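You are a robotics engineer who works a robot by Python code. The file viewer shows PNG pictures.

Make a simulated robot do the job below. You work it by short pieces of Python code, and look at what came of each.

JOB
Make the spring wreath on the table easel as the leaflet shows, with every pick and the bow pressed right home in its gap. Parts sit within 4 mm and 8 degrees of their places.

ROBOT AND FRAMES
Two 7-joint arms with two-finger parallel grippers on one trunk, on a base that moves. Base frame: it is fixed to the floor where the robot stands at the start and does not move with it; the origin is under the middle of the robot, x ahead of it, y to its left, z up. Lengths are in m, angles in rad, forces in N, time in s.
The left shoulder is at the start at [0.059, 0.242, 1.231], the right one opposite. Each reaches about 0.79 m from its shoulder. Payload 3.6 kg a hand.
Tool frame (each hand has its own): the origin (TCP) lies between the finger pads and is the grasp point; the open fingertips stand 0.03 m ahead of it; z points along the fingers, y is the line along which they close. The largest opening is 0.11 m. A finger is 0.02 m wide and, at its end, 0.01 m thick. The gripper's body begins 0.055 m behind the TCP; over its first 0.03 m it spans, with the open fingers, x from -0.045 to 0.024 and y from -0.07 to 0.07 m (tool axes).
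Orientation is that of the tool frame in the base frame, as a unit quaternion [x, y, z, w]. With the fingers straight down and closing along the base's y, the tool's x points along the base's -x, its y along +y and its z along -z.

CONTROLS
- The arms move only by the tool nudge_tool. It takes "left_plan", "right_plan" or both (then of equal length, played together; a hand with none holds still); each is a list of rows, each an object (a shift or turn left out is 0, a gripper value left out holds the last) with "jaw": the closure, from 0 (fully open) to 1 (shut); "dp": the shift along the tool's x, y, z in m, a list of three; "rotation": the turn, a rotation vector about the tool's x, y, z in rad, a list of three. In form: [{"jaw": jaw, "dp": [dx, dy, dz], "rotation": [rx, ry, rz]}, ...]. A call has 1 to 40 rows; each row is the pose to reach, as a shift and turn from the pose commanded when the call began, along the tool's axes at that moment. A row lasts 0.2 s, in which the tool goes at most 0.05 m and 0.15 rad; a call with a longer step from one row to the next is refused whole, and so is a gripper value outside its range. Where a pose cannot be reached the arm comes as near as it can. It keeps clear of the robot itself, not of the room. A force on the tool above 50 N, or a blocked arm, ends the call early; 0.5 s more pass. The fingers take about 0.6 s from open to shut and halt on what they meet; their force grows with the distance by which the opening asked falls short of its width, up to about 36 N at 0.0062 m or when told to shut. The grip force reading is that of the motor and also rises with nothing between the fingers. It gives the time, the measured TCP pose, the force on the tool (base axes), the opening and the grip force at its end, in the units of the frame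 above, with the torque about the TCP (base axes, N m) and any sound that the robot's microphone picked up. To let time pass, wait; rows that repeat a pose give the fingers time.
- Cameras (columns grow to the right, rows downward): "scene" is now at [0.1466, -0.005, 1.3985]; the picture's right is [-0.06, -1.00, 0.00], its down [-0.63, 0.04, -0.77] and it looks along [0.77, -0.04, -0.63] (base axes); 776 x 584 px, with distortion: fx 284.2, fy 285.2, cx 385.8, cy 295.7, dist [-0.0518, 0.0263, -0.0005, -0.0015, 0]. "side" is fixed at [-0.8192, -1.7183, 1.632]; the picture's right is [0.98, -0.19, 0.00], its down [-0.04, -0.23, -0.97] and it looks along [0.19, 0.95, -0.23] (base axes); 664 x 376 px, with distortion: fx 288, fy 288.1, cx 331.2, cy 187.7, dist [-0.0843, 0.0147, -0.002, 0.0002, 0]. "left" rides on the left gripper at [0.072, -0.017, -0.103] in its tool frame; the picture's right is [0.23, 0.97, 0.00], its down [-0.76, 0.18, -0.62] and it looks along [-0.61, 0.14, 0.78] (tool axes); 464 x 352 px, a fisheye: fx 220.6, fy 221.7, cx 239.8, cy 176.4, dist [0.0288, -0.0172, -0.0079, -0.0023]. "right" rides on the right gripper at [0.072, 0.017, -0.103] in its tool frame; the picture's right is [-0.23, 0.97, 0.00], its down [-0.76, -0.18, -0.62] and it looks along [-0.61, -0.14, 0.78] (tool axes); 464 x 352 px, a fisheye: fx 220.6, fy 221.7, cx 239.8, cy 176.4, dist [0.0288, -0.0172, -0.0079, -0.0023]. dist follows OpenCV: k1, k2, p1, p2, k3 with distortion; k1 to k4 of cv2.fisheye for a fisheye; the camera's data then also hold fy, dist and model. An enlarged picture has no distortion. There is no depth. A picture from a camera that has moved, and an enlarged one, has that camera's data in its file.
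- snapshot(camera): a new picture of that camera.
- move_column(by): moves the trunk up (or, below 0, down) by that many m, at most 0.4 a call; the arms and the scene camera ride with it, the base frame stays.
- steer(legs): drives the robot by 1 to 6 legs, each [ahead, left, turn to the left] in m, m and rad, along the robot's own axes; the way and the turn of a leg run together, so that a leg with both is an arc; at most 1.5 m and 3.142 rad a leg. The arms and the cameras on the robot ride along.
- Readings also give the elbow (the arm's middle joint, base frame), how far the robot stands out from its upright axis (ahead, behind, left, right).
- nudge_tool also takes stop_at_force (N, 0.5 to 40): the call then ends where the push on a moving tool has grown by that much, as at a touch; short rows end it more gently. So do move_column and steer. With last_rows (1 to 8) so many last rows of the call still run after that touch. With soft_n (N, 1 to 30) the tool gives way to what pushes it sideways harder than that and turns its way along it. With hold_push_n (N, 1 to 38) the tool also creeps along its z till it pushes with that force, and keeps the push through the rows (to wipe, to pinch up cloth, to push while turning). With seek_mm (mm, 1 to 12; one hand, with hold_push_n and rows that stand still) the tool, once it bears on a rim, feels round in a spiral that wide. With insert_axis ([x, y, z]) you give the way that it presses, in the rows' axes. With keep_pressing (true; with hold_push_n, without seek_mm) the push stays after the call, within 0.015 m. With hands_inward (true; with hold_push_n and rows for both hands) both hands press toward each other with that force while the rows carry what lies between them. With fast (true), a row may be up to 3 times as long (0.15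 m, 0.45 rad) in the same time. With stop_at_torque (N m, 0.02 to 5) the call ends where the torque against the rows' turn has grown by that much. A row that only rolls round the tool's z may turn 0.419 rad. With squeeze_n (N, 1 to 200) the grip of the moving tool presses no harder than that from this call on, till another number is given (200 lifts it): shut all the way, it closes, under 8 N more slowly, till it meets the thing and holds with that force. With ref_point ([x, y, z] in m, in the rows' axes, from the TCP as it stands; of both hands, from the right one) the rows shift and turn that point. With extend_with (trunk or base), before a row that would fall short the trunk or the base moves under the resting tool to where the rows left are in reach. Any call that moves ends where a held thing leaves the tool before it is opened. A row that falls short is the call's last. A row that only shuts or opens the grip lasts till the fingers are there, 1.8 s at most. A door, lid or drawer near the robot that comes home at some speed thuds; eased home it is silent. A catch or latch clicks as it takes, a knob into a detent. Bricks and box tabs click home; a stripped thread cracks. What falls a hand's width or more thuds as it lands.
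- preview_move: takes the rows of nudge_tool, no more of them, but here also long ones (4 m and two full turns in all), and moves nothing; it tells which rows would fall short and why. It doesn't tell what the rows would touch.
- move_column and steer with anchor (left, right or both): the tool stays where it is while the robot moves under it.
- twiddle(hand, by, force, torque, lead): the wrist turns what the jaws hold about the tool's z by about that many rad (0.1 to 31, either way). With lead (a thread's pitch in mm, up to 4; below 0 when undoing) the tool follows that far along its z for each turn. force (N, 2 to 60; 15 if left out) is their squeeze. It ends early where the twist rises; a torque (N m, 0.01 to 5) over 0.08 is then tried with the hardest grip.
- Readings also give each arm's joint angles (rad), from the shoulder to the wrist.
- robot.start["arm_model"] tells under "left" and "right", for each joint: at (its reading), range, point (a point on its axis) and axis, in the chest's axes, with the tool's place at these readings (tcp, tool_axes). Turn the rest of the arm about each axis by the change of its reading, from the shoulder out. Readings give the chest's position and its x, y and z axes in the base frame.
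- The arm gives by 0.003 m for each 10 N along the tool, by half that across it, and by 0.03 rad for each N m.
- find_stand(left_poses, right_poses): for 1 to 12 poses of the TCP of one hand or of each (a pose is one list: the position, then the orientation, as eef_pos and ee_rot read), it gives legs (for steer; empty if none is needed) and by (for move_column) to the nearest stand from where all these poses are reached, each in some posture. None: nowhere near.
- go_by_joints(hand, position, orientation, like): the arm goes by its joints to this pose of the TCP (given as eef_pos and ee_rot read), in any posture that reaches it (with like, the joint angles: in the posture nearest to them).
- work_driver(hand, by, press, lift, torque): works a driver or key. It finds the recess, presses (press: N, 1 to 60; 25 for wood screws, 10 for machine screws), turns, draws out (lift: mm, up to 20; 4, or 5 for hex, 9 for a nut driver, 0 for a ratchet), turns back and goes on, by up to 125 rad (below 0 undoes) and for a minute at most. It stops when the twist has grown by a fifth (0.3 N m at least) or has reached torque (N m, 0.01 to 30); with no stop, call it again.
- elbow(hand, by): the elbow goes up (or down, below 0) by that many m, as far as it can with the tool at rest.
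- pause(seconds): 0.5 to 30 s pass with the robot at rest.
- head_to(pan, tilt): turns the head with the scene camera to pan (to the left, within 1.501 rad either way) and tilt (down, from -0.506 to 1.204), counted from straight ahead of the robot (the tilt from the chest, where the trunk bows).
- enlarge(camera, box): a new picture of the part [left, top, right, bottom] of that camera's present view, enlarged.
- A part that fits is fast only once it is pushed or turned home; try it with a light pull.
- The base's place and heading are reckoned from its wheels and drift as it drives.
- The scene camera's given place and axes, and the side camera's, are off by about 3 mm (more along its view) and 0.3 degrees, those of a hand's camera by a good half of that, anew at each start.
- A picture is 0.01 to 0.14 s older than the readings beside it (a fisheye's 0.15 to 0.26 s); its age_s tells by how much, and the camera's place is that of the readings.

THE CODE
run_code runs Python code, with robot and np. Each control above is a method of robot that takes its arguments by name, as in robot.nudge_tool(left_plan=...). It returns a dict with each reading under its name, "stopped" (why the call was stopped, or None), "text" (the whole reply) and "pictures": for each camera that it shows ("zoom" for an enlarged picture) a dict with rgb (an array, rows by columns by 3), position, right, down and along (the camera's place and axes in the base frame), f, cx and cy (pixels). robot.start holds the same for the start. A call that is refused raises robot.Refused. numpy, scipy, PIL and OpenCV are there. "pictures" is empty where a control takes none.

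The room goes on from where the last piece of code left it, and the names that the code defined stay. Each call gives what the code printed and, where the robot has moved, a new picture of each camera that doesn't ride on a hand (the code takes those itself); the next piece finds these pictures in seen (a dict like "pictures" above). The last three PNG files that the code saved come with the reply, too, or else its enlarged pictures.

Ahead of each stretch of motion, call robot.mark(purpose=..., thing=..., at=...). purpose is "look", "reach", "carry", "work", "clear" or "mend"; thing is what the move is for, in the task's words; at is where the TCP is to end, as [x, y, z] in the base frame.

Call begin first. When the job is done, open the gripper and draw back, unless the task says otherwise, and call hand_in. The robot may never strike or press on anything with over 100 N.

Request:
begin()

```text
The code runs in /workdir/runs/start0.
t: 0.0
left_eef_pos: [0.4459, 0.1106, 1.2632]
left_ee_rot: [0.0, 1.0, -0.001, 0.0]
left_ft_force: [-0.4, 0.4, -0.1]
left_torque: [-0.03, 0.0, 0.0]
left_gripper_width: 0.11
left_grip_force: 0.0
left_joint angles: [2.334, 0.456, -1.752, 1.576, 2.859, -2.08, 1.808]
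left_elbow: [0.297, 0.3543, 1.4017]
right_eef_pos: [0.3068, -0.164, 1.3046]
right_ee_rot: [0.0, 1.0, 0.0, 0.0]
right_ft_force: [-0.1, -0.4, 0.3]
right_torque: [0.01, -0.01, 0.02]
right_gripper_width: 0.11
right_grip_force: 0.1
right_joint angles: [2.337, 0.73, -1.375, 2.014, -1.737, 2.405, -2.599]
right_elbow: [0.2491, -0.4263, 1.3908]
trunk travel left (down, up): [-0.346, 0.417]
robot x, y, heading: [0.0019, -0.0012, -0.002]
stands out: [0.501, 0.27, 0.422, 0.495]
chest position: [0.0397, -0.0002, 1.2333]
chest axes: [[0.994, 0.0, -0.1094], [0.0, 1.0, 0.0], [0.1094, 0.0, 0.994]]
head pan, tilt: [-0.058, 0.688]
at 0 s; pictures: scene, side
```

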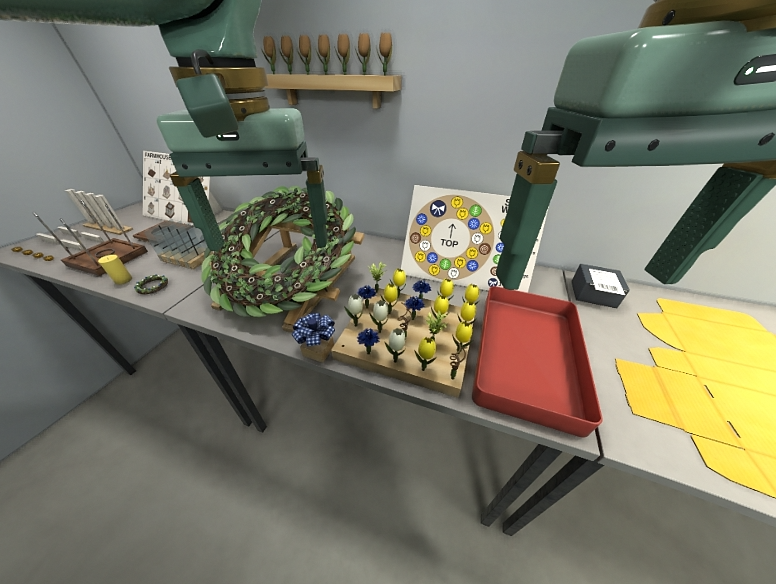

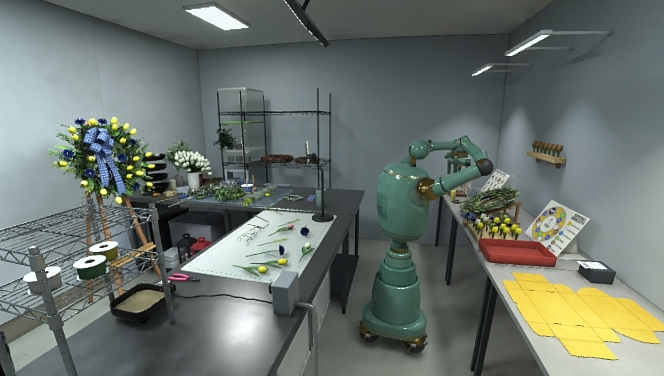

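```python
import json
print(robot.start.keys())
for k,v in robot.start.items():
    if k not in ('pictures','text'): print(k, v)
for c,p in robot.start['pictures'].items():
    print(c, {k:v for k,v in p.items() if k!='rgb'})
r1=robot.enlarge(camera='scene', box=[395,175,555,305])
r2=robot.enlarge(camera='scene', box=[190,175,380,335])
r3=robot.enlarge(camera='scene', box=[285,250,495,405])
print({k:v for k,v in r1['pictures']['zoom'].items() if k!='rgb'}, r1['pictures']['zoom']['rgb'].shape)
```

```text
dict_keys(['stopped', 'text', 't', 'left_eef_pos', 'left_ee_rot', 'left_ft_force', 'left_torque', 'left_gripper_width', 'left_grip_force', 'left_joint angles', 'left_elbow', 'right_eef_pos', 'right_ee_rot', 'right_ft_force', 'right_torque', 'right_gripper_width', 'right_grip_force', 'right_joint angles', 'right_elbow', 'trunk travel left (down, up)', 'robot x, y, heading', 'stands out', 'chest position', 'chest axes', 'head pan, tilt', 'pictures', 'arm_model'])
stopped None
t 0.0
left_eef_pos [0.4459, 0.1106, 1.2632]
left_ee_rot [0.0, 1.0, -0.001, 0.0]
left_ft_force [-0.4, 0.4, -0.1]
left_torque [-0.03, 0.0, 0.0]
left_gripper_width 0.11
left_grip_force 0.0
left_joint angles [2.334, 0.456, -1.752, 1.576, 2.859, -2.08, 1.808]
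left_elbow [0.297, 0.3543, 1.4017]
right_eef_pos [0.3068, -0.164, 1.3046]
right_ee_rot [0.0, 1.0, 0.0, 0.0]
right_ft_force [-0.1, -0.4, 0.3]
right_torque [0.01, -0.01, 0.02]
right_gripper_width 0.11
right_grip_force 0.1
right_joint angles [2.337, 0.73, -1.375, 2.014, -1.737, 2.405, -2.599]
right_elbow [0.2491, -0.4263, 1.3908]
trunk travel left (down, up) [-0.346, 0.417]
robot x, y, heading [0.0019, -0.0012, -0.002]
stands out [0.501, 0.27, 0.422, 0.495]
chest position [0.0397, -0.0002, 1.2333]
chest axes [[0.994, 0.0, -0.1094], [0.0, 1.0, 0.0], [0.1094, 0.0, 0.994]]
head pan, tilt [-0.058, 0.688]
arm_model {'left': {'at': [2.33298, 0.45501, -1.75249, 1.57673, 2.85867, -2.08008, 1.80834], 'range': [[-1.15192, 2.96706], [-0.40143, 2.56563], [-2.56563, 2.56563], [0.03491, 2.51327], [-2.86234, 2.86234], [-2.86234, 2.86234], [-3.00197, 3.00197]], 'point': [[0.0194, 0.1737, 0.0002], [0.0194, 0.2418, 0.0002], [0.0802, 0.2829, 0.0583], [0.2348, 0.3531, 0.1987], [0.2937, 0.2841, 0.232], [0.3786, 0.1106, 0.2641], [0.3847, 0.1106, 0.2095]], 'axis': [[0.0, -1.0, 0.0], [-0.6908, 0.0, 0.7231], [-0.6495, -0.4395, -0.6205], [0.622, 0.1623, -0.766], [-0.4334, 0.8861, -0.1643], [-0.8916, 0.2033, 0.4045], [-0.11, 0.0002, 0.9939]], 'slides': [False, False, False, False, False, False, False], 'tcp': [0.3995, 0.1105, 0.0753], 'tool_axes': [[-0.9939, -0.0007, -0.11], [-0.0007, 1.0, -0.0003], [0.11, -0.0002, -0.9939]]}, 'right': {'at': [2.33665, 0.73025, -1.37584, 2.01376, -1.73625, 2.40471, -2.59827], 'range': [[-1.15192, 2.96706], [-0.40143, 2.56563], [-2.56563, 2.56563], [0.03491, 2.51327], [-2.86234, 2.86234], [-2.86234, 2.86234], [-3.00197, 3.00197]], 'point': [[0.0194, -0.1736, 0.0002], [0.0194, -0.2417, 0.0002], [0.0696, -0.3041, 0.0486], [0.1967, -0.4285, 0.1787], [0.2219, -0.3497, 0.2288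], [0.2365, -0.1644, 0.2904], [0.2425, -0.1644, 0.2357]], 'axis': [[0.0, -1.0, 0.0], [0.6935, 0.0, -0.7204], [0.5367, -0.667, 0.5167], [-0.7735, -0.1443, 0.6172], [0.0746, 0.9463, 0.3147], [-0.39, 0.7411, -0.5466], [0.1095, -0.0006, -0.994]], 'slides': [False, False, False, False, False, False, False], 'tcp': [0.2573, -0.1645, 0.1015], 'tool_axes': [[-0.994, 0.0003, -0.1095], [0.0003, 1.0, -0.0005], [0.1095, -0.0006, -0.994]]}}
scene {'position': array([ 0.1466, -0.005 ,  1.3985]), 'right': array([-0.0578, -0.9983,  0.    ]), 'down': array([-0.6336,  0.0367, -0.7728]), 'along': array([ 0.7715, -0.0447, -0.6346]), 'f': 284.2, 'cx': 385.8, 'cy': 295.7, 'fy': 285.2, 'dist': array([-0.0518,  0.0263, -0.0005, -0.0015,  0.    ]), 'model': 'radial', 'age_s': 0.026}
right {'position': array([ 0.2344, -0.1469,  1.4078]), 'right': array([0.225 , 0.9744, 0.001 ]), 'down': array([ 0.7627, -0.1768,  0.6221]), 'along': array([ 0.6062, -0.1391, -0.783 ]), 'f': 220.6, 'cx': 239.8, 'cy': 176.4, 'fy': 221.7, 'dist': array([ 0.0288, -0.0172, -0.0079, -0.0023]), 'model': 'fisheye', 'age_s': 0.212}
left {'position': array([0.3737, 0.0948, 1.3691]), 'right': array([-0.2279,  0.9737, -0.001 ]), 'down': array([0.7613, 0.1788, 0.6232]), 'along': array([ 0.607 ,  0.1412, -0.782 ]), 'f': 220.6, 'cx': 239.8, 'cy': 176.4, 'fy': 221.7, 'dist': array([ 0.0288, -0.0172, -0.0079, -0.0023]), 'model': 'fisheye', 'age_s': 0.25}
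side {'position': array([-0.8192, -1.7183,  1.632 ]), 'right': array([ 0.9815, -0.1917,  0.    ]), 'down': array([-0.0444, -0.2271, -0.9729]), 'along': array([ 0.1865,  0.9548, -0.2314]), 'f': 288.0, 'cx': 331.2, 'cy': 187.7, 'fy': 288.1, 'dist': array([-0.0843,  0.0147, -0.002 ,  0.0002,  0.    ]), 'model': 'radial', 'age_s': 0.025}
{'position': array([ 0.1466, -0.005 ,  1.3985]), 'right': array([-0.0578, -0.9983,  0.    ]), 'down': array([-0.6336,  0.0367, -0.7728]), 'along': array([ 0.7715, -0.0447, -0.6346]), 'f': 1252.7, 'cx': -14.2, 'cy': 541.5, 'age_s': 0.026} (584, 776, 3)
at 0 s; pictures: 002_zoom.png, 003_zoom.png, 004_zoom.png
```

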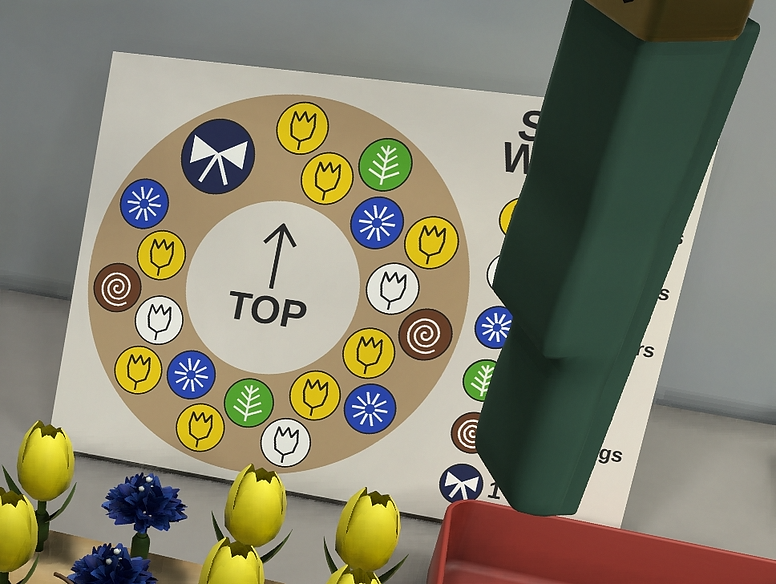

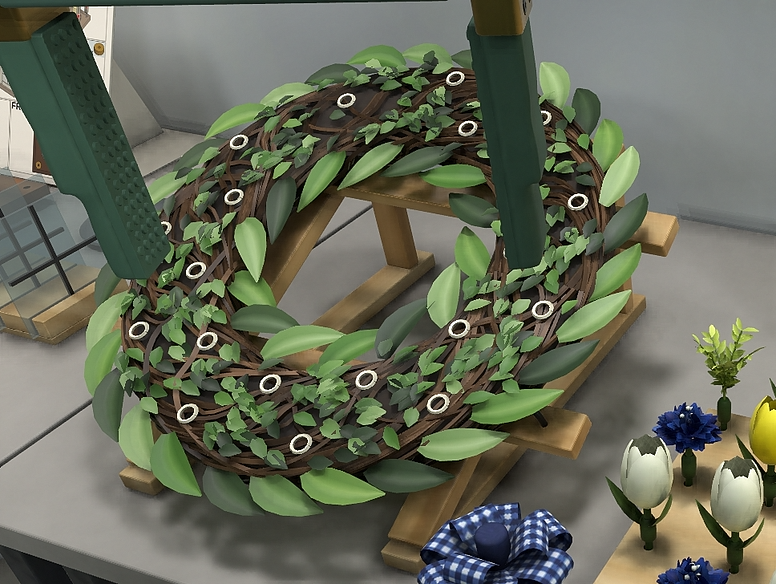

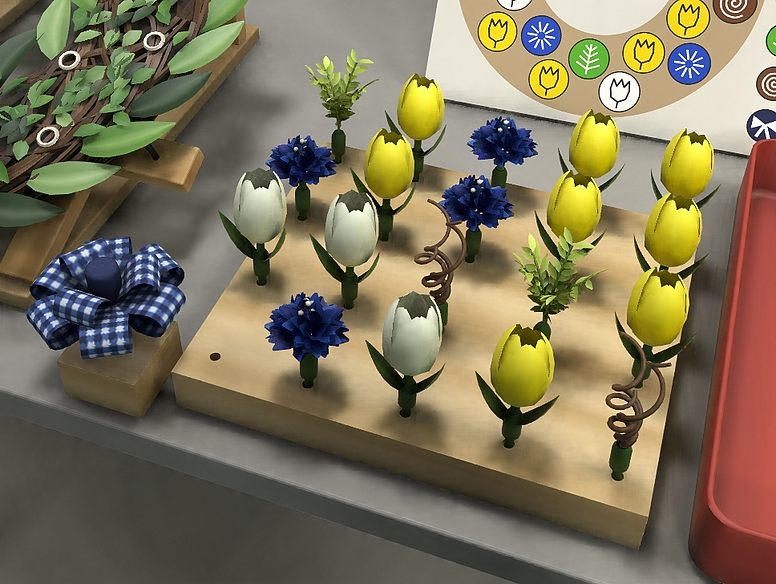

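```python
from PIL import Image
import cv2, os
print(os.getcwd(), os.listdir('.'))
a=robot.snapshot(camera='left'); b=robot.snapshot(camera='right')
L0=a['pictures']['left']; R0=b['pictures']['right']
Image.fromarray(L0['rgb']).resize((928,704),Image.LANCZOS).save('l.png')
Image.fromarray(R0['rgb']).resize((928,704),Image.LANCZOS).save('r.png')
z=robot.enlarge(camera='side', box=[455,175,605,275])
Image.fromarray(z['pictures']['zoom']['rgb']).save('s.png')
```

```text
/workdir/runs/start0 ['now.json', '.link', '.new', '.mark', '.shown', 'printed.txt', 'pics']
at 0 s; pictures: l.png, r.png, s.png
```

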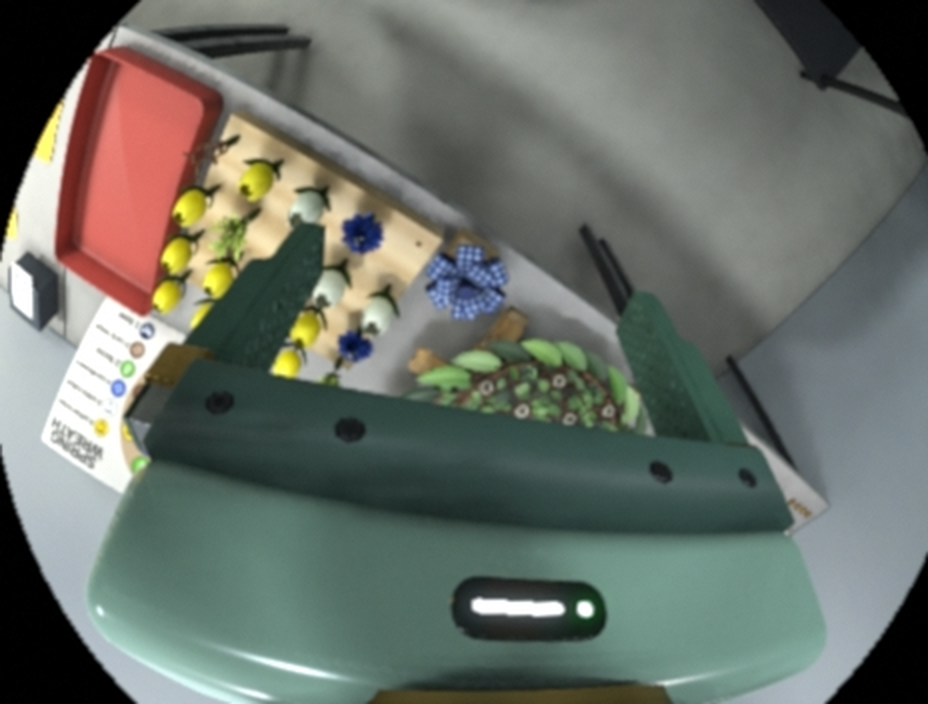

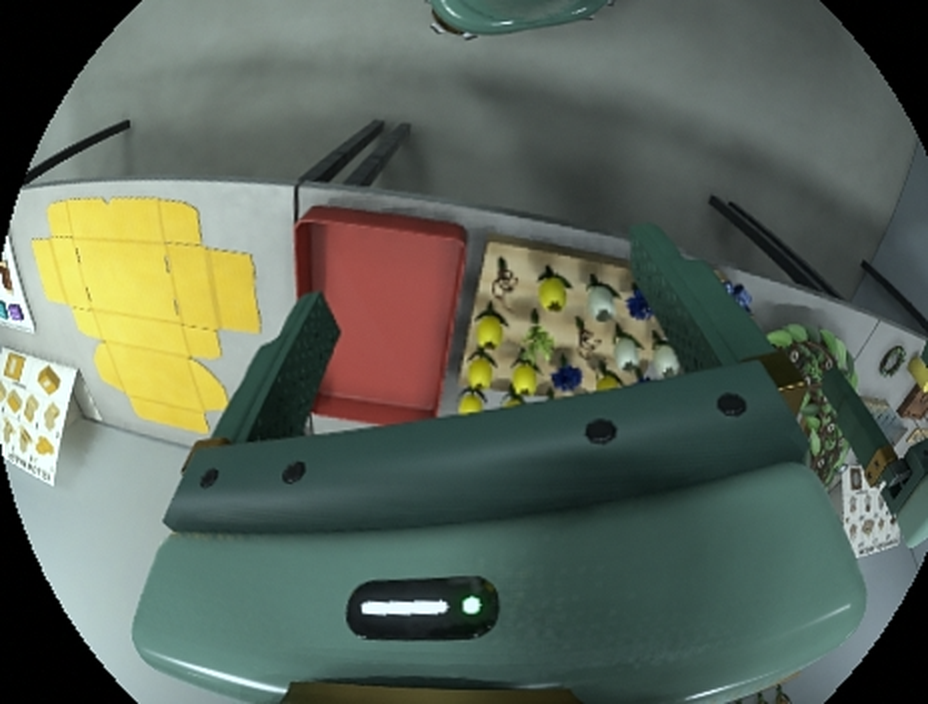

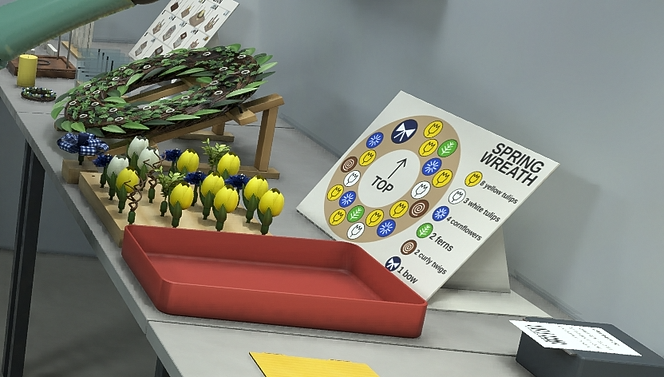

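```python
from scipy.spatial.transform import Rotation as Rot
def Z(cam, box, name=None):
    p=robot.enlarge(camera=cam, box=box)['pictures']['zoom']
    if name: Image.fromarray(p['rgb']).save(name)
    return p
zs1=Z('side',[462,200,522,250],'a.png')
zs2=Z('scene',[385,320,475,390],'b.png')
zs3=Z('scene',[285,300,385,375],'c.png')
for p in (zs1,zs2,zs3): print({k:v for k,v in p.items() if k!='rgb'},p['rgb'].shape)
```

```text
{'position': array([-0.8192, -1.7183,  1.632 ]), 'right': array([ 0.9815, -0.1917,  0.    ]), 'down': array([-0.0444, -0.2271, -0.9729]), 'along': array([ 0.1865,  0.9548, -0.2314]), 'f': 2064.4, 'cx': -858.4, 'cy': -91.0, 'age_s': 0.025} (377, 664, 3)
{'position': array([ 0.1466, -0.005 ,  1.3985]), 'right': array([-0.0578, -0.9983,  0.    ]), 'down': array([-0.6336,  0.0367, -0.7728]), 'along': array([ 0.7715, -0.0447, -0.6346]), 'f': 2341.5, 'cx': 19.4, 'cy': -199.7, 'age_s': 0.026} (584, 776, 3)
{'position': array([ 0.1466, -0.005 ,  1.3985]), 'right': array([-0.0578, -0.9983,  0.    ]), 'down': array([-0.6336,  0.0367, -0.7728]), 'along': array([ 0.7715, -0.0447, -0.6346]), 'f': 2187.4, 'cx': 781.7, 'cy': -31.7, 'age_s': 0.026} (584, 776, 3)
at 0 s; pictures: a.png, b.png, c.png
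```

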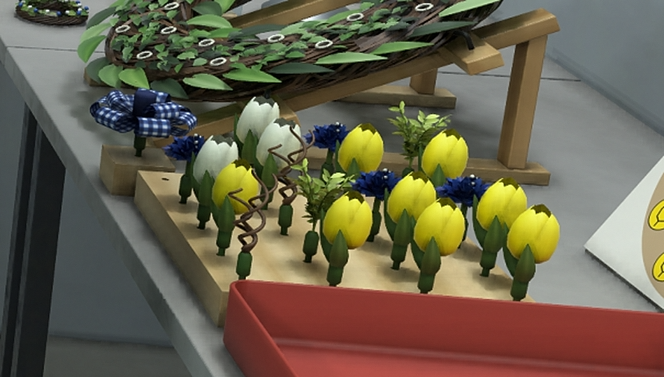

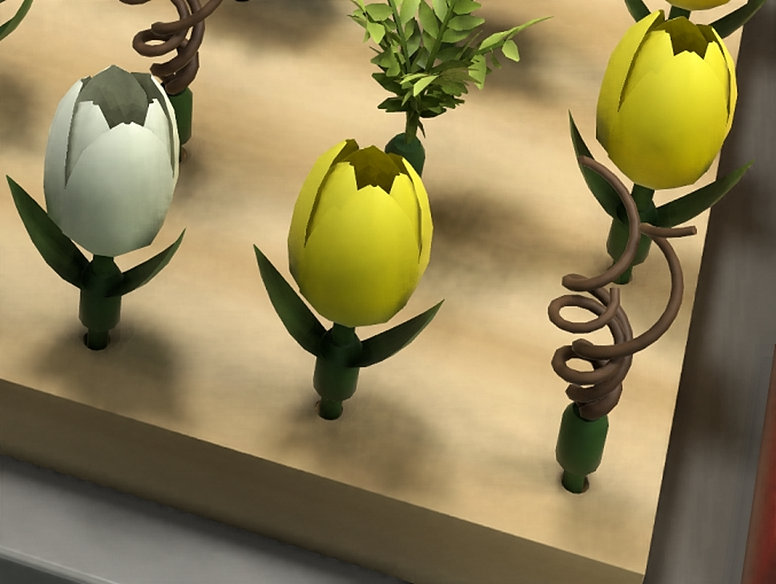

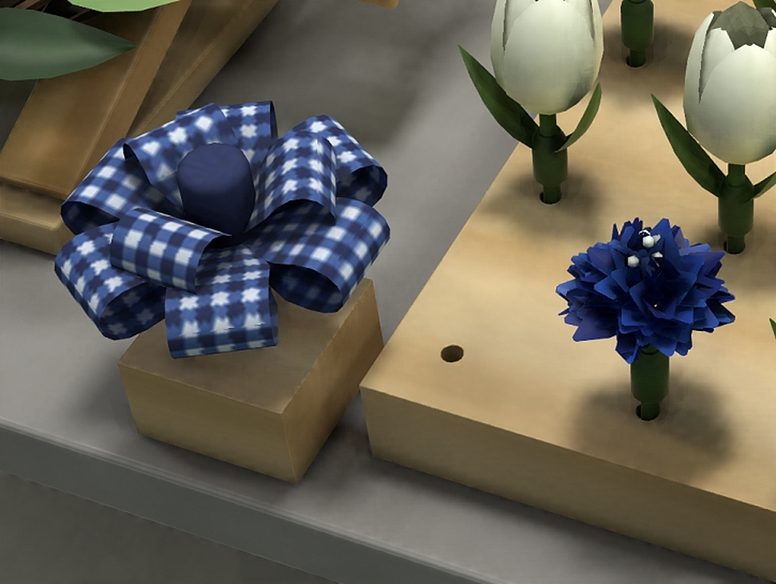

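```python
zl1=Z('left',[70,45,230,165],'a.png')
zl2=Z('left',[195,105,330,220],'b.png')
zr1=Z('right',[222,108,382,218],'c.png')
for p in (zl1,zl2,zr1): print({k:v for k,v in p.items() if k!='rgb'},p['rgb'].shape)
```

```text
{'position': array([0.3737, 0.0948, 1.3691]), 'right': array([-0.2279,  0.9737, -0.001 ]), 'down': array([0.7613, 0.1788, 0.6232]), 'along': array([ 0.607 ,  0.1412, -0.782 ]), 'f': 419.4, 'cx': 482.4, 'cy': 428.4, 'age_s': 0.25} (464, 464, 3)
{'position': array([0.3737, 0.0948, 1.3691]), 'right': array([-0.2279,  0.9737, -0.001 ]), 'down': array([0.7613, 0.1788, 0.6232]), 'along': array([ 0.607 ,  0.1412, -0.782 ]), 'f': 703.8, 'cx': 149.5, 'cy': 281.6, 'age_s': 0.25} (464, 464, 3)
{'position': array([ 0.2344, -0.1469,  1.4078]), 'right': array([0.225 , 0.9744, 0.001 ]), 'down': array([ 0.7627, -0.1768,  0.6221]), 'along': array([ 0.6062, -0.1391, -0.783 ]), 'f': 542.4, 'cx': 44.9, 'cy': 272.7, 'age_s': 0.212} (464, 464, 3)
at 0 s; pictures: a.png, b.png, c.png
```

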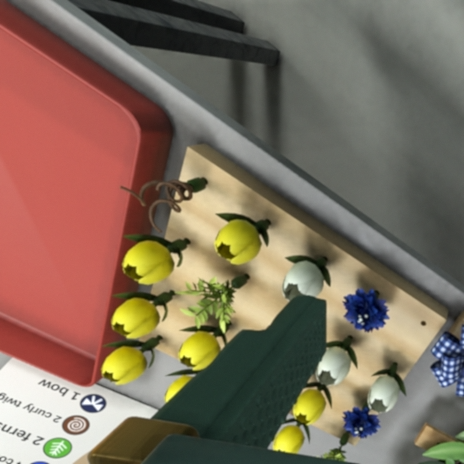

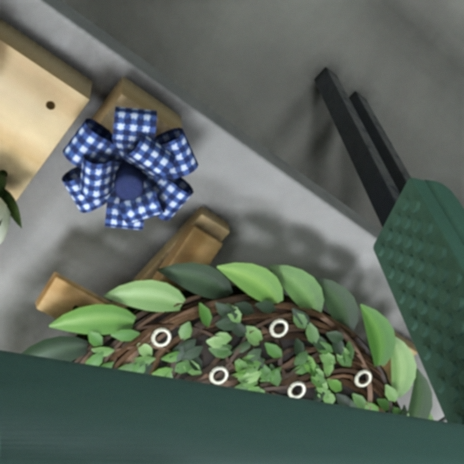

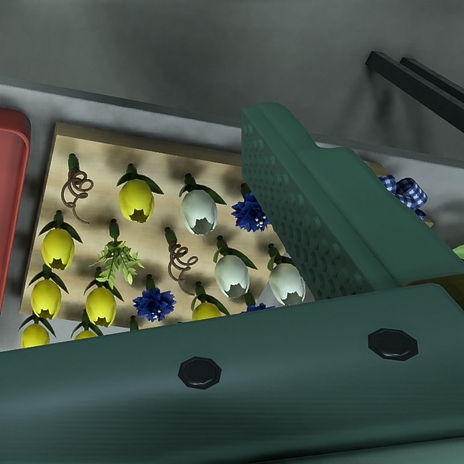

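```python
def ray(p,u,v):
    if 'dist' in p and p.get('model')=='fisheye':
        K=np.array([[p['f'],0,p['cx']],[0,p['fy'],p['cy']],[0,0,1.]])
        x,y=cv2.fisheye.undistortPoints(np.array([[[u,v]]],float),K,np.array(p['dist']))[0,0]
    elif 'dist' in p:
        K=np.array([[p['f'],0,p['cx']],[0,p['fy'],p['cy']],[0,0,1.]])
        x,y=cv2.undistortPoints(np.array([[[u,v]]],float),K,np.array(p['dist']))[0,0]
    else:
        x=(u-p['cx'])/p['f']; y=(v-p['cy'])/p.get('fy',p['f'])
    d=x*np.array(p['right'])+y*np.array(p['down'])+np.array(p['along'])
    return np.array(p['position']), d/np.linalg.norm(d)
def proj(p,X):
    X=np.atleast_2d(X)-np.array(p['position'])
    c=np.stack([X@p['right'],X@p['down'],X@p['along']],1)
    if 'dist' in p:
        K=np.array([[p['f'],0,p['cx']],[0,p['fy'],p['cy']],[0,0,1.]])
        if p.get('model')=='fisheye':
            return cv2.fisheye.projectPoints(c[None],np.zeros(3),np.zeros(3),K,np.array(p['dist']))[0][0]
        return cv2.projectPoints(c,np.zeros(3),np.zeros(3),K,np.array(p['dist']))[0][:,0]
    return np.stack([p['f']*c[:,0]/c[:,2]+p['cx'],p.get('fy',p['f'])*c[:,1]/c[:,2]+p['cy']],1)
def tri(obs):
    A=np.zeros((3,3));b=np.zeros(3);rs=[]
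    for p,u,v in obs:
        o,d=ray(p,u,v);M=np.eye(3)-np.outer(d,d);A+=M;b+=M@o;rs.append((o,M))
    X=np.linalg.solve(A,b)
    return X,[round(float(np.linalg.norm(M@(X-o))*1000),1) for o,M in rs]
def onz(p,u,v,z):
    o,d=ray(p,u,v);return o+d*(z-o[2])/d[2]
np.set_printoptions(precision=4,suppress=True,linewidth=160)
zw=r2['pictures']['zoom']; zk=r3['pictures']['zoom']; zleaf=r1['pictures']['zoom']
print('hole',tri([(zs3,452,353),(zl2,50,105)]),tri([(zs3,452,353),(zl2,50,105),(zs1,138,207)]))
print('corner',tri([(zs3,361,387),(zl2,92,85)]),tri([(zs3,361,387),(zl2,92,85),(zs1,139,171)]))
print('corner2',tri([(zk,648,512),(zl1,188,147),(zr1,55,135)]))
print('knot',tri([(zs3,215,168),(zl2,128,184)]))
for a,b in [((438,403),(162,338)),((301,443),(279,328)),((366,379),(219,375)),((270,384),(297,390)),((187,413),(363,378))]:
    print(tri([(zw,*a),(zl2,*b)]))
print('tulip top',tri([(zs2,375,165),(zl1,226,250),(zr1,140,214),(zs1,237,163)]))
print('tulip base',tri([(zs2,330,411),(zl1,268,222),(zr1,131,166),(zs1,220,254)]))
print('twig base',tri([(zs2,575,484),(zl1,205,181),(zr1,73,155)]))
```

```text
hole (array([0.6183, 0.0731, 0.8558]), [1.1, 1.1]) (array([0.6195, 0.0777, 0.835 ]), [12.3, 10.5, 22.0])
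corner (array([0.5875, 0.0994, 0.8758]), [1.6, 1.6]) (array([0.6017, 0.0995, 0.8579]), [2.3, 6.8, 6.5])
corner2 (array([ 0.4839, -0.191 ,  0.8506]), [2.3, 0.7, 2.6])
knot (array([0.6302, 0.1389, 0.9307]), [0.3, 0.3])
(array([0.766 , 0.1971, 0.9364]), [0.2, 0.2])
(array([0.7497, 0.2985, 0.9159]), [0.6, 0.6])
(array([0.7918, 0.2545, 0.9423]), [0.5, 0.5])
(array([0.8056, 0.3335, 0.9308]), [0.6, 0.6])
(array([0.7899, 0.3948, 0.9173]), [1.1, 1.1])
tulip top (array([ 0.5412, -0.1183,  0.9498]), [0.1, 1.9, 3.0, 1.5])
tulip base (array([ 0.5365, -0.115 ,  0.8567]), [2.1, 1.5, 2.6, 2.9])
twig base (array([ 0.5109, -0.1779,  0.8511]), [0.6, 2.2, 2.1])
at 0 s; pictures: none, as the robot has not moved
```

```python
zw1=Z('scene',[205,235,335,325],'a.png')
zw2=Z('scene',[225,180,355,270],'b.png')
zw3=Z('side',[460,184,522,216],'c.png')
for p in (zw1,zw2,zw3): print({k:v for k,v in p.items() if k in('f','cx','cy')},p['rgb'].shape)
```

```text
{'f': 1661.5, 'cx': 1073.3, 'cy': 384.2} (584, 776, 3)
{'f': 1663.6, 'cx': 956.4, 'cy': 709.8} (584, 776, 3)
{'f': 2843.5, 'cx': -1293.6, 'cy': 59.9} (377, 664, 3)
at 0 s; pictures: a.png, b.png, c.png
```

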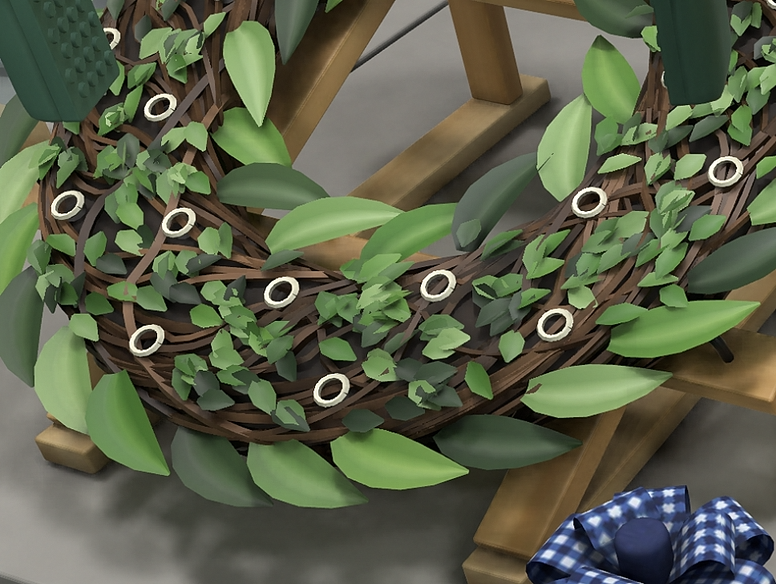

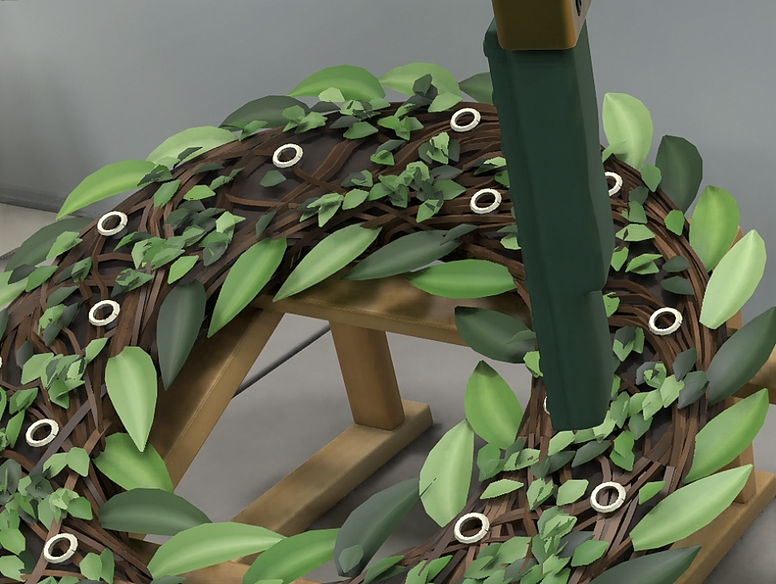

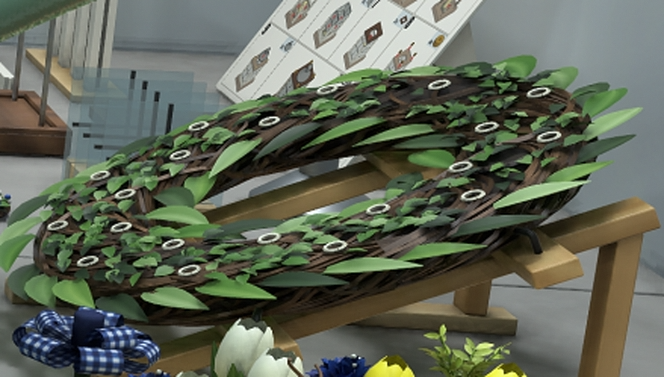

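```python
im=Image.fromarray(zw3['rgb']).crop((0,40,664,340)).resize((1660,750),Image.LANCZOS); im.save('a.png')
```

```text
at 0 s; pictures: a.png
```

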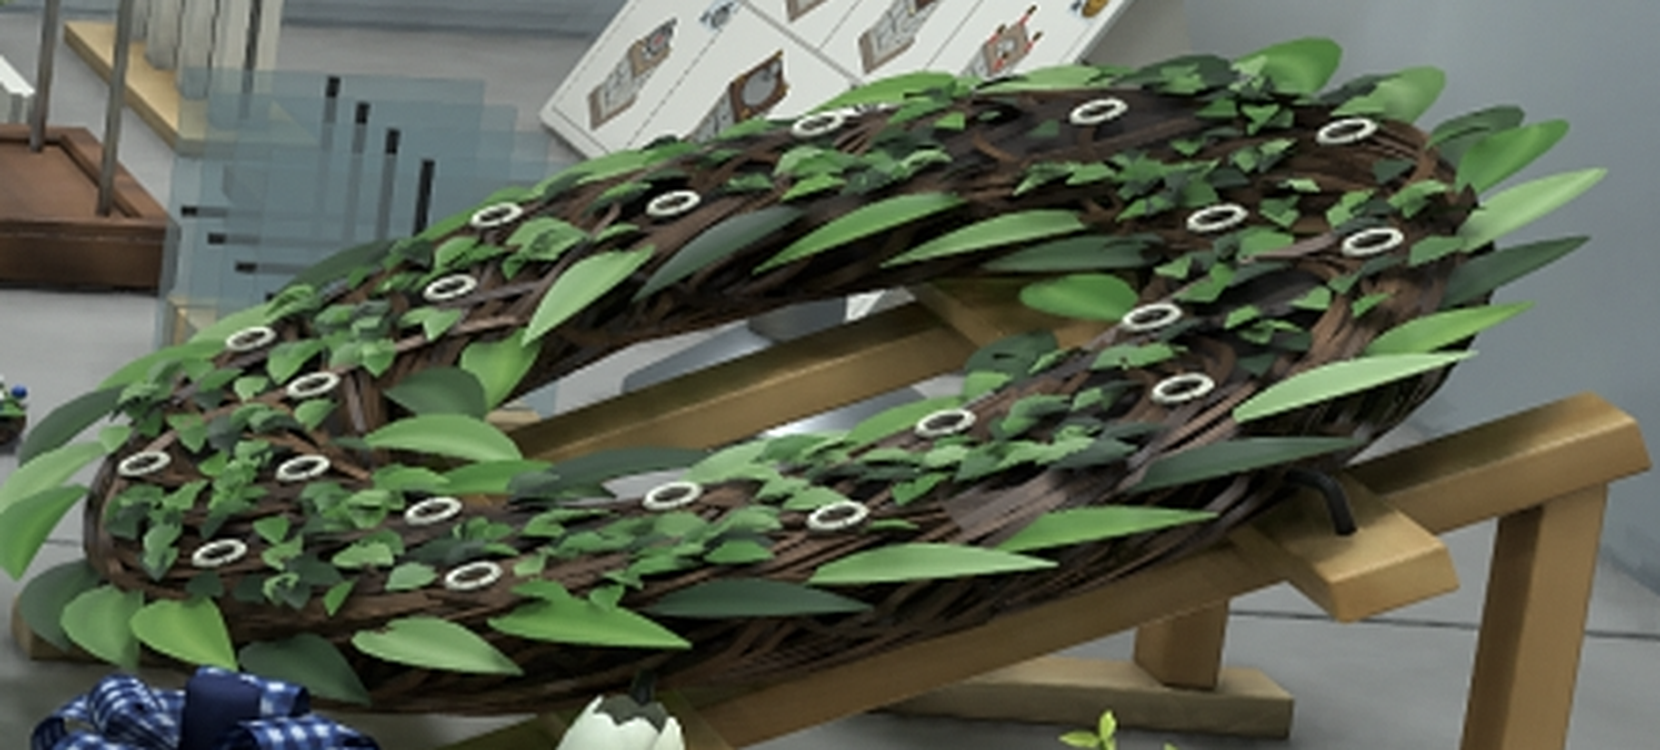

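```python
kinds=['bow','Y','Y','F','C','Y','W','T','Y','C','Y','W','F','Y','C','Y','W','T','Y','C']
leaf=[(218,156),(302,128),(327,178),(385,164),(377,222),(431,242),(392,288),(425,335),(368,353),(370,408),(315,395),(286,442),(248,403),(200,427),(191,374),(138,370),(159,320),(117,287),(161,255),(144,203)]
sc=[(346,100),(455,78),(467,128),None,None,(578,201),None,(542,309),(459,328),(438,403),(366,379),(301,443),(270,384),(187,413),(207,340),(139,330),(196,270),None,(234,197),(239,142)]
sd=[(1098,111),(1347,131),(1217,218),(1373,241),(1151,317),(1183,388),(945,421),(837,516),(672,495),(472,575),(434,510),(219,552),(303,468),(144,464),(312,384),(250,339),(450,288),(497,216),(673,203),(820,124)]
sd=[((u+.5)/2.5-.5,(v+.5)/2.5-.5+40) for u,v in sd]
P={}
for i in range(20):
    if sc[i]:
        X,e=tri([(zw,*sc[i]),(zw3,*sd[i])]);P[i]=X;print(i,kinds[i],X,e)
A=np.array(list(P.values()));c=A.mean(0);U,S,Vt=np.linalg.svd(A-c);n=Vt[2]*np.sign(Vt[2][2])
print(c,n,np.degrees(np.arccos(n[2])),np.degrees(np.arctan2(-n[1],-n[0])),(A-c)@n*1000)
G0=[]
for i in range(20):
    o,d=ray(zw3,*sd[i]); X=P.get(i, o+d*((c-o)@n)/(d@n)); G0.append(X)
G0=np.array(G0)
up=np.array([0,0,1.])-n*n[2];up/=np.linalg.norm(up);rt=np.cross(up,n)
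q=np.stack([(G0-c)@rt,(G0-c)@up],1)
H,_=cv2.findHomography(np.array(leaf,float),q)
print(np.c_[q*1000,(cv2.perspectiveTransform(np.array([leaf],float),H)[0]-q)*1000])
cc=cv2.perspectiveTransform(np.array([[(273,287),(283,225),(275,289)]],float),H)[0];print(cc)
print(np.c_[np.hypot(*(q-cc[0]).T),np.degrees(np.arctan2(*(q-cc[0]).T))])
```

```text
0 bow [1.0897 0.3178 1.0469] [1.5, 1.5]
1 Y [1.0899 0.2155 1.0649] [1.5, 1.5]
2 Y [1.0289 0.1989 1.0427] [1.7, 1.7]
5 Y [0.9268 0.0964 1.02  ] [1.6, 1.6]
7 T [0.8318 0.1215 0.9767] [1.8, 1.8]
8 Y [0.8281 0.1867 0.9642] [1.9, 1.9]
9 C [0.7668 0.1968 0.938 ] [1.9, 1.9]
10 Y [0.799  0.2568 0.9396] [2.2, 2.2]
11 W [0.7541 0.3    0.9148] [2.1, 2.1]
12 F [0.81   0.3351 0.9303] [2.3, 2.3]
13 Y [0.7979 0.3995 0.9137] [2.1, 2.1]
14 C [0.8595 0.3973 0.9401] [1.8, 1.8]
15 Y [0.8822 0.4608 0.9375] [2.1, 2.1]
16 W [0.9317 0.4239 0.9639] [1.9, 1.9]
18 Y [1.0026 0.4058 0.9959] [2.0, 2.0]
19 C [1.0665 0.4151 1.0194] [1.9, 1.9]
[0.9041 0.2955 0.9755] [-0.3693  0.1619  0.9151] 23.779800187370775 -23.67609699604264 [ 0.3969  0.2494 -0.2973  0.0684 -0.4502  0.0204  0.3991 -0.2915  0.5428 -0.2524 -0.5405  0.4879  0.0916 -0.0731  0.1379 -0.4895]
[[ -94.9588  176.1525   -0.1238    0.769 ]
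 [  -1.3879  221.1563   -1.7844   -0.3169]
 [  38.3542  167.1409   -0.7116    0.664 ]
 [  98.231   193.0797    1.6014   -1.1512]
 [ 103.6806  125.6514    1.7448   -0.3035]
 [ 173.2215  110.1587   -2.3641    0.9281]
 [ 136.9137   53.3287    2.3119   -1.1322]
 [ 188.3811    3.8305    0.2063   -0.215 ]
 [ 130.0875  -28.2823   -1.2385    0.3398]
 [ 145.5602  -93.9386    0.0483    1.0197]
 [  77.6294  -88.3741    0.674    -0.1133]
 [  56.148  -151.8581   -0.0282   -0.0989]
 [   1.4737 -111.6469   -0.9205   -0.5297]
 [ -52.6413 -152.1443    0.5544   -0.2454]
 [ -75.3714  -89.0792   -0.8061    0.6424]
 [-142.5523  -94.4216   -0.6595   -0.2051]
 [-128.6503  -28.747    -0.0436    0.2867]
 [-190.7491    5.2246    1.8432   -1.3348]
 [-140.5487   50.2135   -0.8152    0.647 ]
 [-174.7449  109.8398    0.5112    0.3494]]
[[ 0.0016  0.0326]
 [-0.0018  0.107 ]
 [ 0.0044  0.0306]]
[[   0.173   -33.9211]
 [   0.1886   -0.8977]
 [   0.1395   15.2953]
 [   0.1873   31.0662]
 [   0.1381   47.6658]
 [   0.1884   65.6915]
 [   0.1369   81.3021]
 [   0.189    98.7616]
 [   0.1422  115.3558]
 [   0.1917  131.3133]
 [   0.1429  147.8449]
 [   0.1924  163.5182]
 [   0.1443 -179.9633]
 [   0.1926 -163.6493]
 [   0.144  -147.6998]
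 [   0.1921 -131.3971]
 [   0.144  -115.2341]
 [   0.1943  -98.1081]
 [   0.1432  -82.9439]
 [   0.1925  -66.3485]]
at 0 s; pictures: none, as the robot has not moved
```

```python
zb=Z('side',[330,120,520,365],'a.png')
S0=robot.start['pictures']['scene']
# table edge (top) points
for uv in [(0,263),(163,316),(180,321),(300,362),(470,420),(597,461),(776,520)]:
    X=onz(S0,*uv,0.822);print(uv,X)
# legs on floor
for uv in [(263,432),(250,425),(485,524),(506,533),(134,374)]:
    print('leg',uv,onz(S0,*uv,0))
rackpx={'F0':(339,160),'Y1':(417,178),'C0':(302,217),'Y2':(386,238),'C1':(474,260),'W0':(262,283),'W1':(349,307),'T0':(441,335),'H':(215,356),'C2':(308,385),'W2':(407,414),'Y3':(509,445),'T1':(618,477),'Y4':(640,386)}
th=np.radians(-22);Ru=np.array([[np.cos(th),np.sin(th),0],[-np.sin(th),np.cos(th),0],[0,0,1]])
for k,uv in rackpx.items():
    X=onz(zk,*uv,0.853);print(k,X,Ru@X)
print((Ru@G0.T).T)
```

```text
(0, 263) [1.1192 1.372  0.822 ]
(163, 316) [0.7902 0.6255 0.822 ]
(180, 321) [0.7656 0.563  0.822 ]
(300, 362) [0.5996 0.1837 0.822 ]
(470, 420) [ 0.4265 -0.1992  0.822 ]
(597, 461) [ 0.3302 -0.4194  0.822 ]
(776, 520) [ 0.2431 -0.6426  0.822 ]
leg (263, 432) [0.8232 0.5641 0.    ]
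leg (250, 425) [0.8622 0.6395 0.    ]
leg (485, 524) [ 0.3991 -0.4164  0.    ]
leg (506, 533) [ 0.3665 -0.4893  0.    ]
leg (134, 374) [1.2061 1.422  0.    ]
F0 [ 0.8297 -0.0173  0.853 ] [0.7757 0.2948 0.853 ]
Y1 [ 0.8021 -0.0808  0.853 ] [0.774  0.2256 0.853 ]
C0 [0.7593 0.0143 0.853 ] [0.6987 0.2977 0.853 ]
Y2 [ 0.7312 -0.0502  0.853 ] [0.6968 0.2274 0.853 ]
C1 [ 0.7032 -0.1147  0.853 ] [0.695  0.1571 0.853 ]
W0 [0.6882 0.0441 0.853 ] [0.6215 0.2987 0.853 ]
W1 [ 0.6604 -0.0188  0.853 ] [0.6194 0.23   0.853 ]
T0 [ 0.6302 -0.0817  0.853 ] [0.6149 0.1603 0.853 ]
H [0.6202 0.0745 0.853 ] [0.5471 0.3014 0.853 ]
C2 [0.5915 0.0114 0.853 ] [0.5441 0.2321 0.853 ]
W2 [ 0.564  -0.0523  0.853 ] [0.5426 0.1628 0.853 ]
Y3 [ 0.5365 -0.1143  0.853 ] [0.5402 0.0949 0.853 ]
T1 [ 0.5094 -0.1771  0.853 ] [0.5387 0.0266 0.853 ]
Y4 [ 0.5779 -0.2087  0.853 ] [0.614 0.023 0.853]
[[0.8913 0.7029 1.0469]
 [0.9298 0.6081 1.0649]
 [0.8795 0.5698 1.0427]
 [0.9013 0.5093 1.0534]
 [0.8395 0.5057 1.0262]
 [0.8232 0.4366 1.02  ]
 [0.7723 0.4744 0.997 ]
 [0.7257 0.4242 0.9767]
 [0.6979 0.4834 0.9642]
 [0.6372 0.4697 0.938 ]
 [0.6446 0.5374 0.9396]
 [0.5868 0.5606 0.9148]
 [0.6255 0.6142 0.9303]
 [0.5902 0.6693 0.9137]
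 [0.6481 0.6904 0.9401]
 [0.6453 0.7577 0.9375]
 [0.7051 0.742  0.9639]
 [0.7379 0.8032 0.9776]
 [0.7776 0.7518 0.9959]
 [0.8334 0.7844 1.0194]]
at 0 s; pictures: a.png
```

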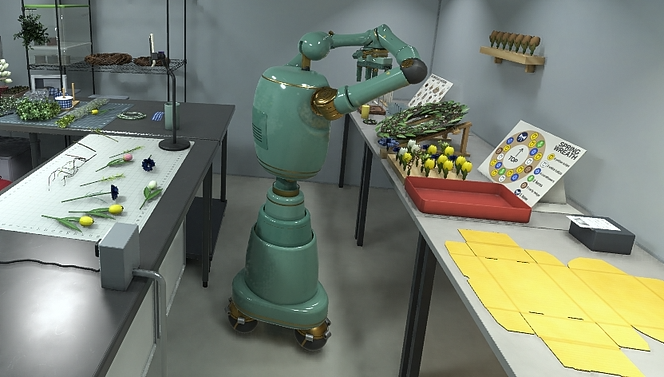

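```python
from scipy.optimize import least_squares
AM=robot.start['arm_model']
def fk(h,q,pts=False):
    m=AM[h];Rm=np.eye(3);t=np.zeros(3);out=[]
    for i in range(7):
        a=np.array(m['axis'][i]);a=a/np.linalg.norm(a);p=np.array(m['point'][i])
        out.append(Rm@p+t)
        Ri=Rot.from_rotvec(a*(q[i]-m['at'][i])).as_matrix()
        t=Rm@(p-Ri@p)+t;Rm=Rm@Ri
    Pp=Rm@np.array(m['tcp'])+t;Ro=Rm@np.array(m['tool_axes']).T
    return (Pp,Ro,out) if pts else (Pp,Ro)
Cp=np.array(robot.start['chest position']);CR=np.array(robot.start['chest axes']).T
for h in('left','right'):
    p,Rr,o=fk(h,robot.start[h+'_joint angles'],True);print(Cp+CR@p,Rot.from_matrix(CR@Rr).as_quat(),[Cp+CR@x for x in o])
th=np.radians(-23.7);Ru=np.array([[np.cos(th),np.sin(th),0],[-np.sin(th),np.cos(th),0],[0,0,1]])
eu,ev,ez=Ru
def toolR(zax,yaw=0):
    z=np.array(zax,float);z/=np.linalg.norm(z);y=ev-z*(ev@z);y/=np.linalg.norm(y);x=np.cross(y,z)
    return np.stack([x,y,z],1)@Rot.from_rotvec([0,0,yaw]).as_matrix()
H0=onz(zk,215,356,0.853)
def rackp(r,c): return H0+eu*0.0765*r-ev*0.0688*c
Rd=toolR([0,0,-1]);Rw=toolR(-n)
poses=[(rackp(r,c)+[0,0,dz],Rd) for r,c,dz in[(0,4,.05),(3,4,.08),(3,4,.2),(3,0,.05),(0,0,.08),(0,-1,.2)]]+[(G0[i]+n*d,Rw) for i,d in[(0,.06),(1,.07),(19,.06),(17,.05),(11,.07),(13,.18)]]
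print(robot.find_stand(left_poses=[list(map(float,p))+list(map(float,Rot.from_matrix(R_).as_quat())) for p,R_ in poses])['text'])
def ik(h,p,R_,q0,w=0.02):
    rg=np.array(AM[h]['range'])
    def f(q):
        a,b=fk(h,q);return np.r_[(a-p)*10,Rot.from_matrix(b@R_.T).as_rotvec()*2,w*(q-q0)]
    s=least_squares(f,np.clip(q0,rg[:,0]+.051,rg[:,1]-.051),bounds=(rg[:,0]+.05,rg[:,1]-.05),max_nfev=60)
    return s.x,np.linalg.norm(s.fun[:3])/10,np.linalg.norm(s.fun[3:6])/2
for (u0,v0,hd) in[(0.22,0.15,-23.7),(0.22,0.17,-35),(0.21,0.2,-45)]:
    B=Rot.from_euler('z',hd,degrees=True).as_matrix();b0=eu*u0+ev*v0
    print(u0,v0,hd,b0)
    for p,R_ in poses:
        pc=CR.T@(B.T@(p-b0)-Cp);Rc=CR.T@B.T@R_
        q,e1,e2=ik('left',pc,Rc,np.array(robot.start['left_joint angles']))
        print('  ',np.round(q,2),round(e1*1000,1),round(e2,3),round(np.linalg.norm(pc-Rc[:,2]*0.19-np.array([0.0194,0.2418,0])),3))
```

```text
[0.4452 0.1105 1.2652] [-0.0007  1.     -0.0009  0.0008] [array([0.059 , 0.1735, 1.2314]), array([0.059 , 0.2416, 1.2314]), array([0.1257, 0.2828, 1.2825]), array([0.2946, 0.3532, 1.4053]), array([0.3568, 0.2843, 1.4321]), array([0.4449, 0.1109, 1.4551]), array([0.445 , 0.1108, 1.4002])]
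[ 0.3065 -0.1646  1.3063] [-0.0004  1.     -0.0003  0.0008] [array([ 0.059 , -0.1738,  1.2314]), array([ 0.059 , -0.2419,  1.2314]), array([ 0.1142, -0.3043,  1.274 ]), array([ 0.2547, -0.4286,  1.3895]), array([ 0.2852, -0.3498,  1.4366]), array([ 0.3062, -0.1645,  1.4963]), array([ 0.3063, -0.1645,  1.4413])]
legs: None
by: None
0.22 0.15 -23.7 [0.2617 0.0489 0.    ]
   [ 1.6  -0.18 -1.95  1.62  1.88 -1.44  2.25] 0.0 0.0 0.456
   [ 1.46 -0.35 -1.59  0.53  1.91 -1.66  1.39] 8.6 0.04 0.61
   [ 1.71 -0.35 -1.59  0.56  2.22 -1.89  1.51] 4.1 0.019 0.601
   [ 1.6   0.45 -1.91  1.3   2.01 -1.41  1.26] 0.0 0.0 0.513
   [ 1.59  0.8  -1.91  2.33  1.71 -1.59  2.06] 0.0 0.0 0.29
   [ 1.99  1.1  -1.86  2.45  2.19 -1.75  1.87] 0.0 0.0 0.259
   [ 1.85  0.82 -1.85  0.48  2.32 -1.43  0.03] 0.1 0.0 0.597
   [ 1.91  0.74 -1.84  0.67  2.21 -1.44  0.32] 0.1 0.0 0.586
   [ 1.79  0.96 -1.84  0.42  2.39 -1.43 -0.19] 0.2 0.001 0.599
   [ 1.86  1.39 -1.94  1.03  2.2  -1.22 -0.09] 0.0 0.0 0.55
   [ 2.12  1.96 -2.23  2.39  1.46 -1.37  0.93] 0.1 0.0 0.275
   [ 2.55  2.22 -1.92  2.19  2.12 -2.18  0.76] 0.0 0.0 0.328
0.22 0.17 -35 [0.2698 0.0672 0.    ]
   [ 1.59 -0.03 -1.94  1.73  1.84 -1.45  2.41] 0.0 0.0 0.435
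   [ 1.64 -0.12 -1.99  0.79  2.27 -1.48  1.51] 0.1 0.0 0.576
   [ 1.85 -0.07 -1.89  0.9   2.44 -1.71  1.63] 0.0 0.0 0.566
   [ 1.63  0.73 -1.94  1.55  1.93 -1.38  1.42] 0.0 0.0 0.47
   [ 1.6   0.96 -1.97  2.46  1.65 -1.58  2.22] 2.6 0.011 0.251
   [ 2.12  1.27 -2.    2.46  2.31 -1.81  1.91] 22.5 0.106 0.213
   [ 2.    1.3  -1.88  0.98  2.11 -1.44  0.27] 0.0 0.0 0.557
   [ 2.02  1.17 -1.85  1.1   2.05 -1.49  0.55] 0.0 0.0 0.543
   [ 2.03  1.45 -1.93  0.91  2.16 -1.41  0.03] 0.0 0.0 0.564
   [ 2.24  1.81 -2.06  1.25  1.98 -1.42  0.06] 0.0 0.0 0.52
   [ 2.22  2.42 -2.13  2.46  1.58 -1.65  0.8 ] 7.6 0.032 0.243
   [ 2.65  2.51 -1.64  2.27  2.52 -2.78  1.09] 0.0 0.0 0.307
0.21 0.2 -45 [0.2727 0.0987 0.    ]
   [ 1.6   0.09 -1.94  1.75  1.83 -1.44  2.49] 0.0 0.0 0.429
   [ 1.66  0.08 -1.99  0.95  2.23 -1.45  1.62] 0.0 0.0 0.561
   [ 1.87  0.12 -1.91  1.04  2.41 -1.68  1.74] 0.0 0.0 0.55
   [ 1.65  0.92 -1.98  1.67  1.89 -1.35  1.52] 0.0 0.0 0.446
   [ 1.64  1.04 -2.04  2.46  1.66 -1.53  2.3 ] 14.0 0.061 0.231
   [ 2.22  1.4  -2.1   2.46  2.4  -1.88  2.  ] 37.0 0.172 0.186
   [ 2.19  1.6  -1.91  1.19  1.97 -1.57  0.42] 0.0 0.0 0.53
   [ 2.15  1.45 -1.88  1.29  1.97 -1.59  0.68] 0.0 0.0 0.515
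   [ 2.26  1.77 -1.89  1.12  1.95 -1.61  0.19] 0.0 0.0 0.54
   [ 2.34  2.11 -1.85  1.39  1.84 -1.69  0.18] 0.0 0.0 0.498
   [ 1.73  2.52 -1.95  2.46  1.53 -1.18  0.69] 19.8 0.085 0.222
   [ 2.39  2.52 -1.44  2.24  2.68 -2.81  1.25] 32.3 0.115 0.292
at 0 s; pictures: scene, side
```

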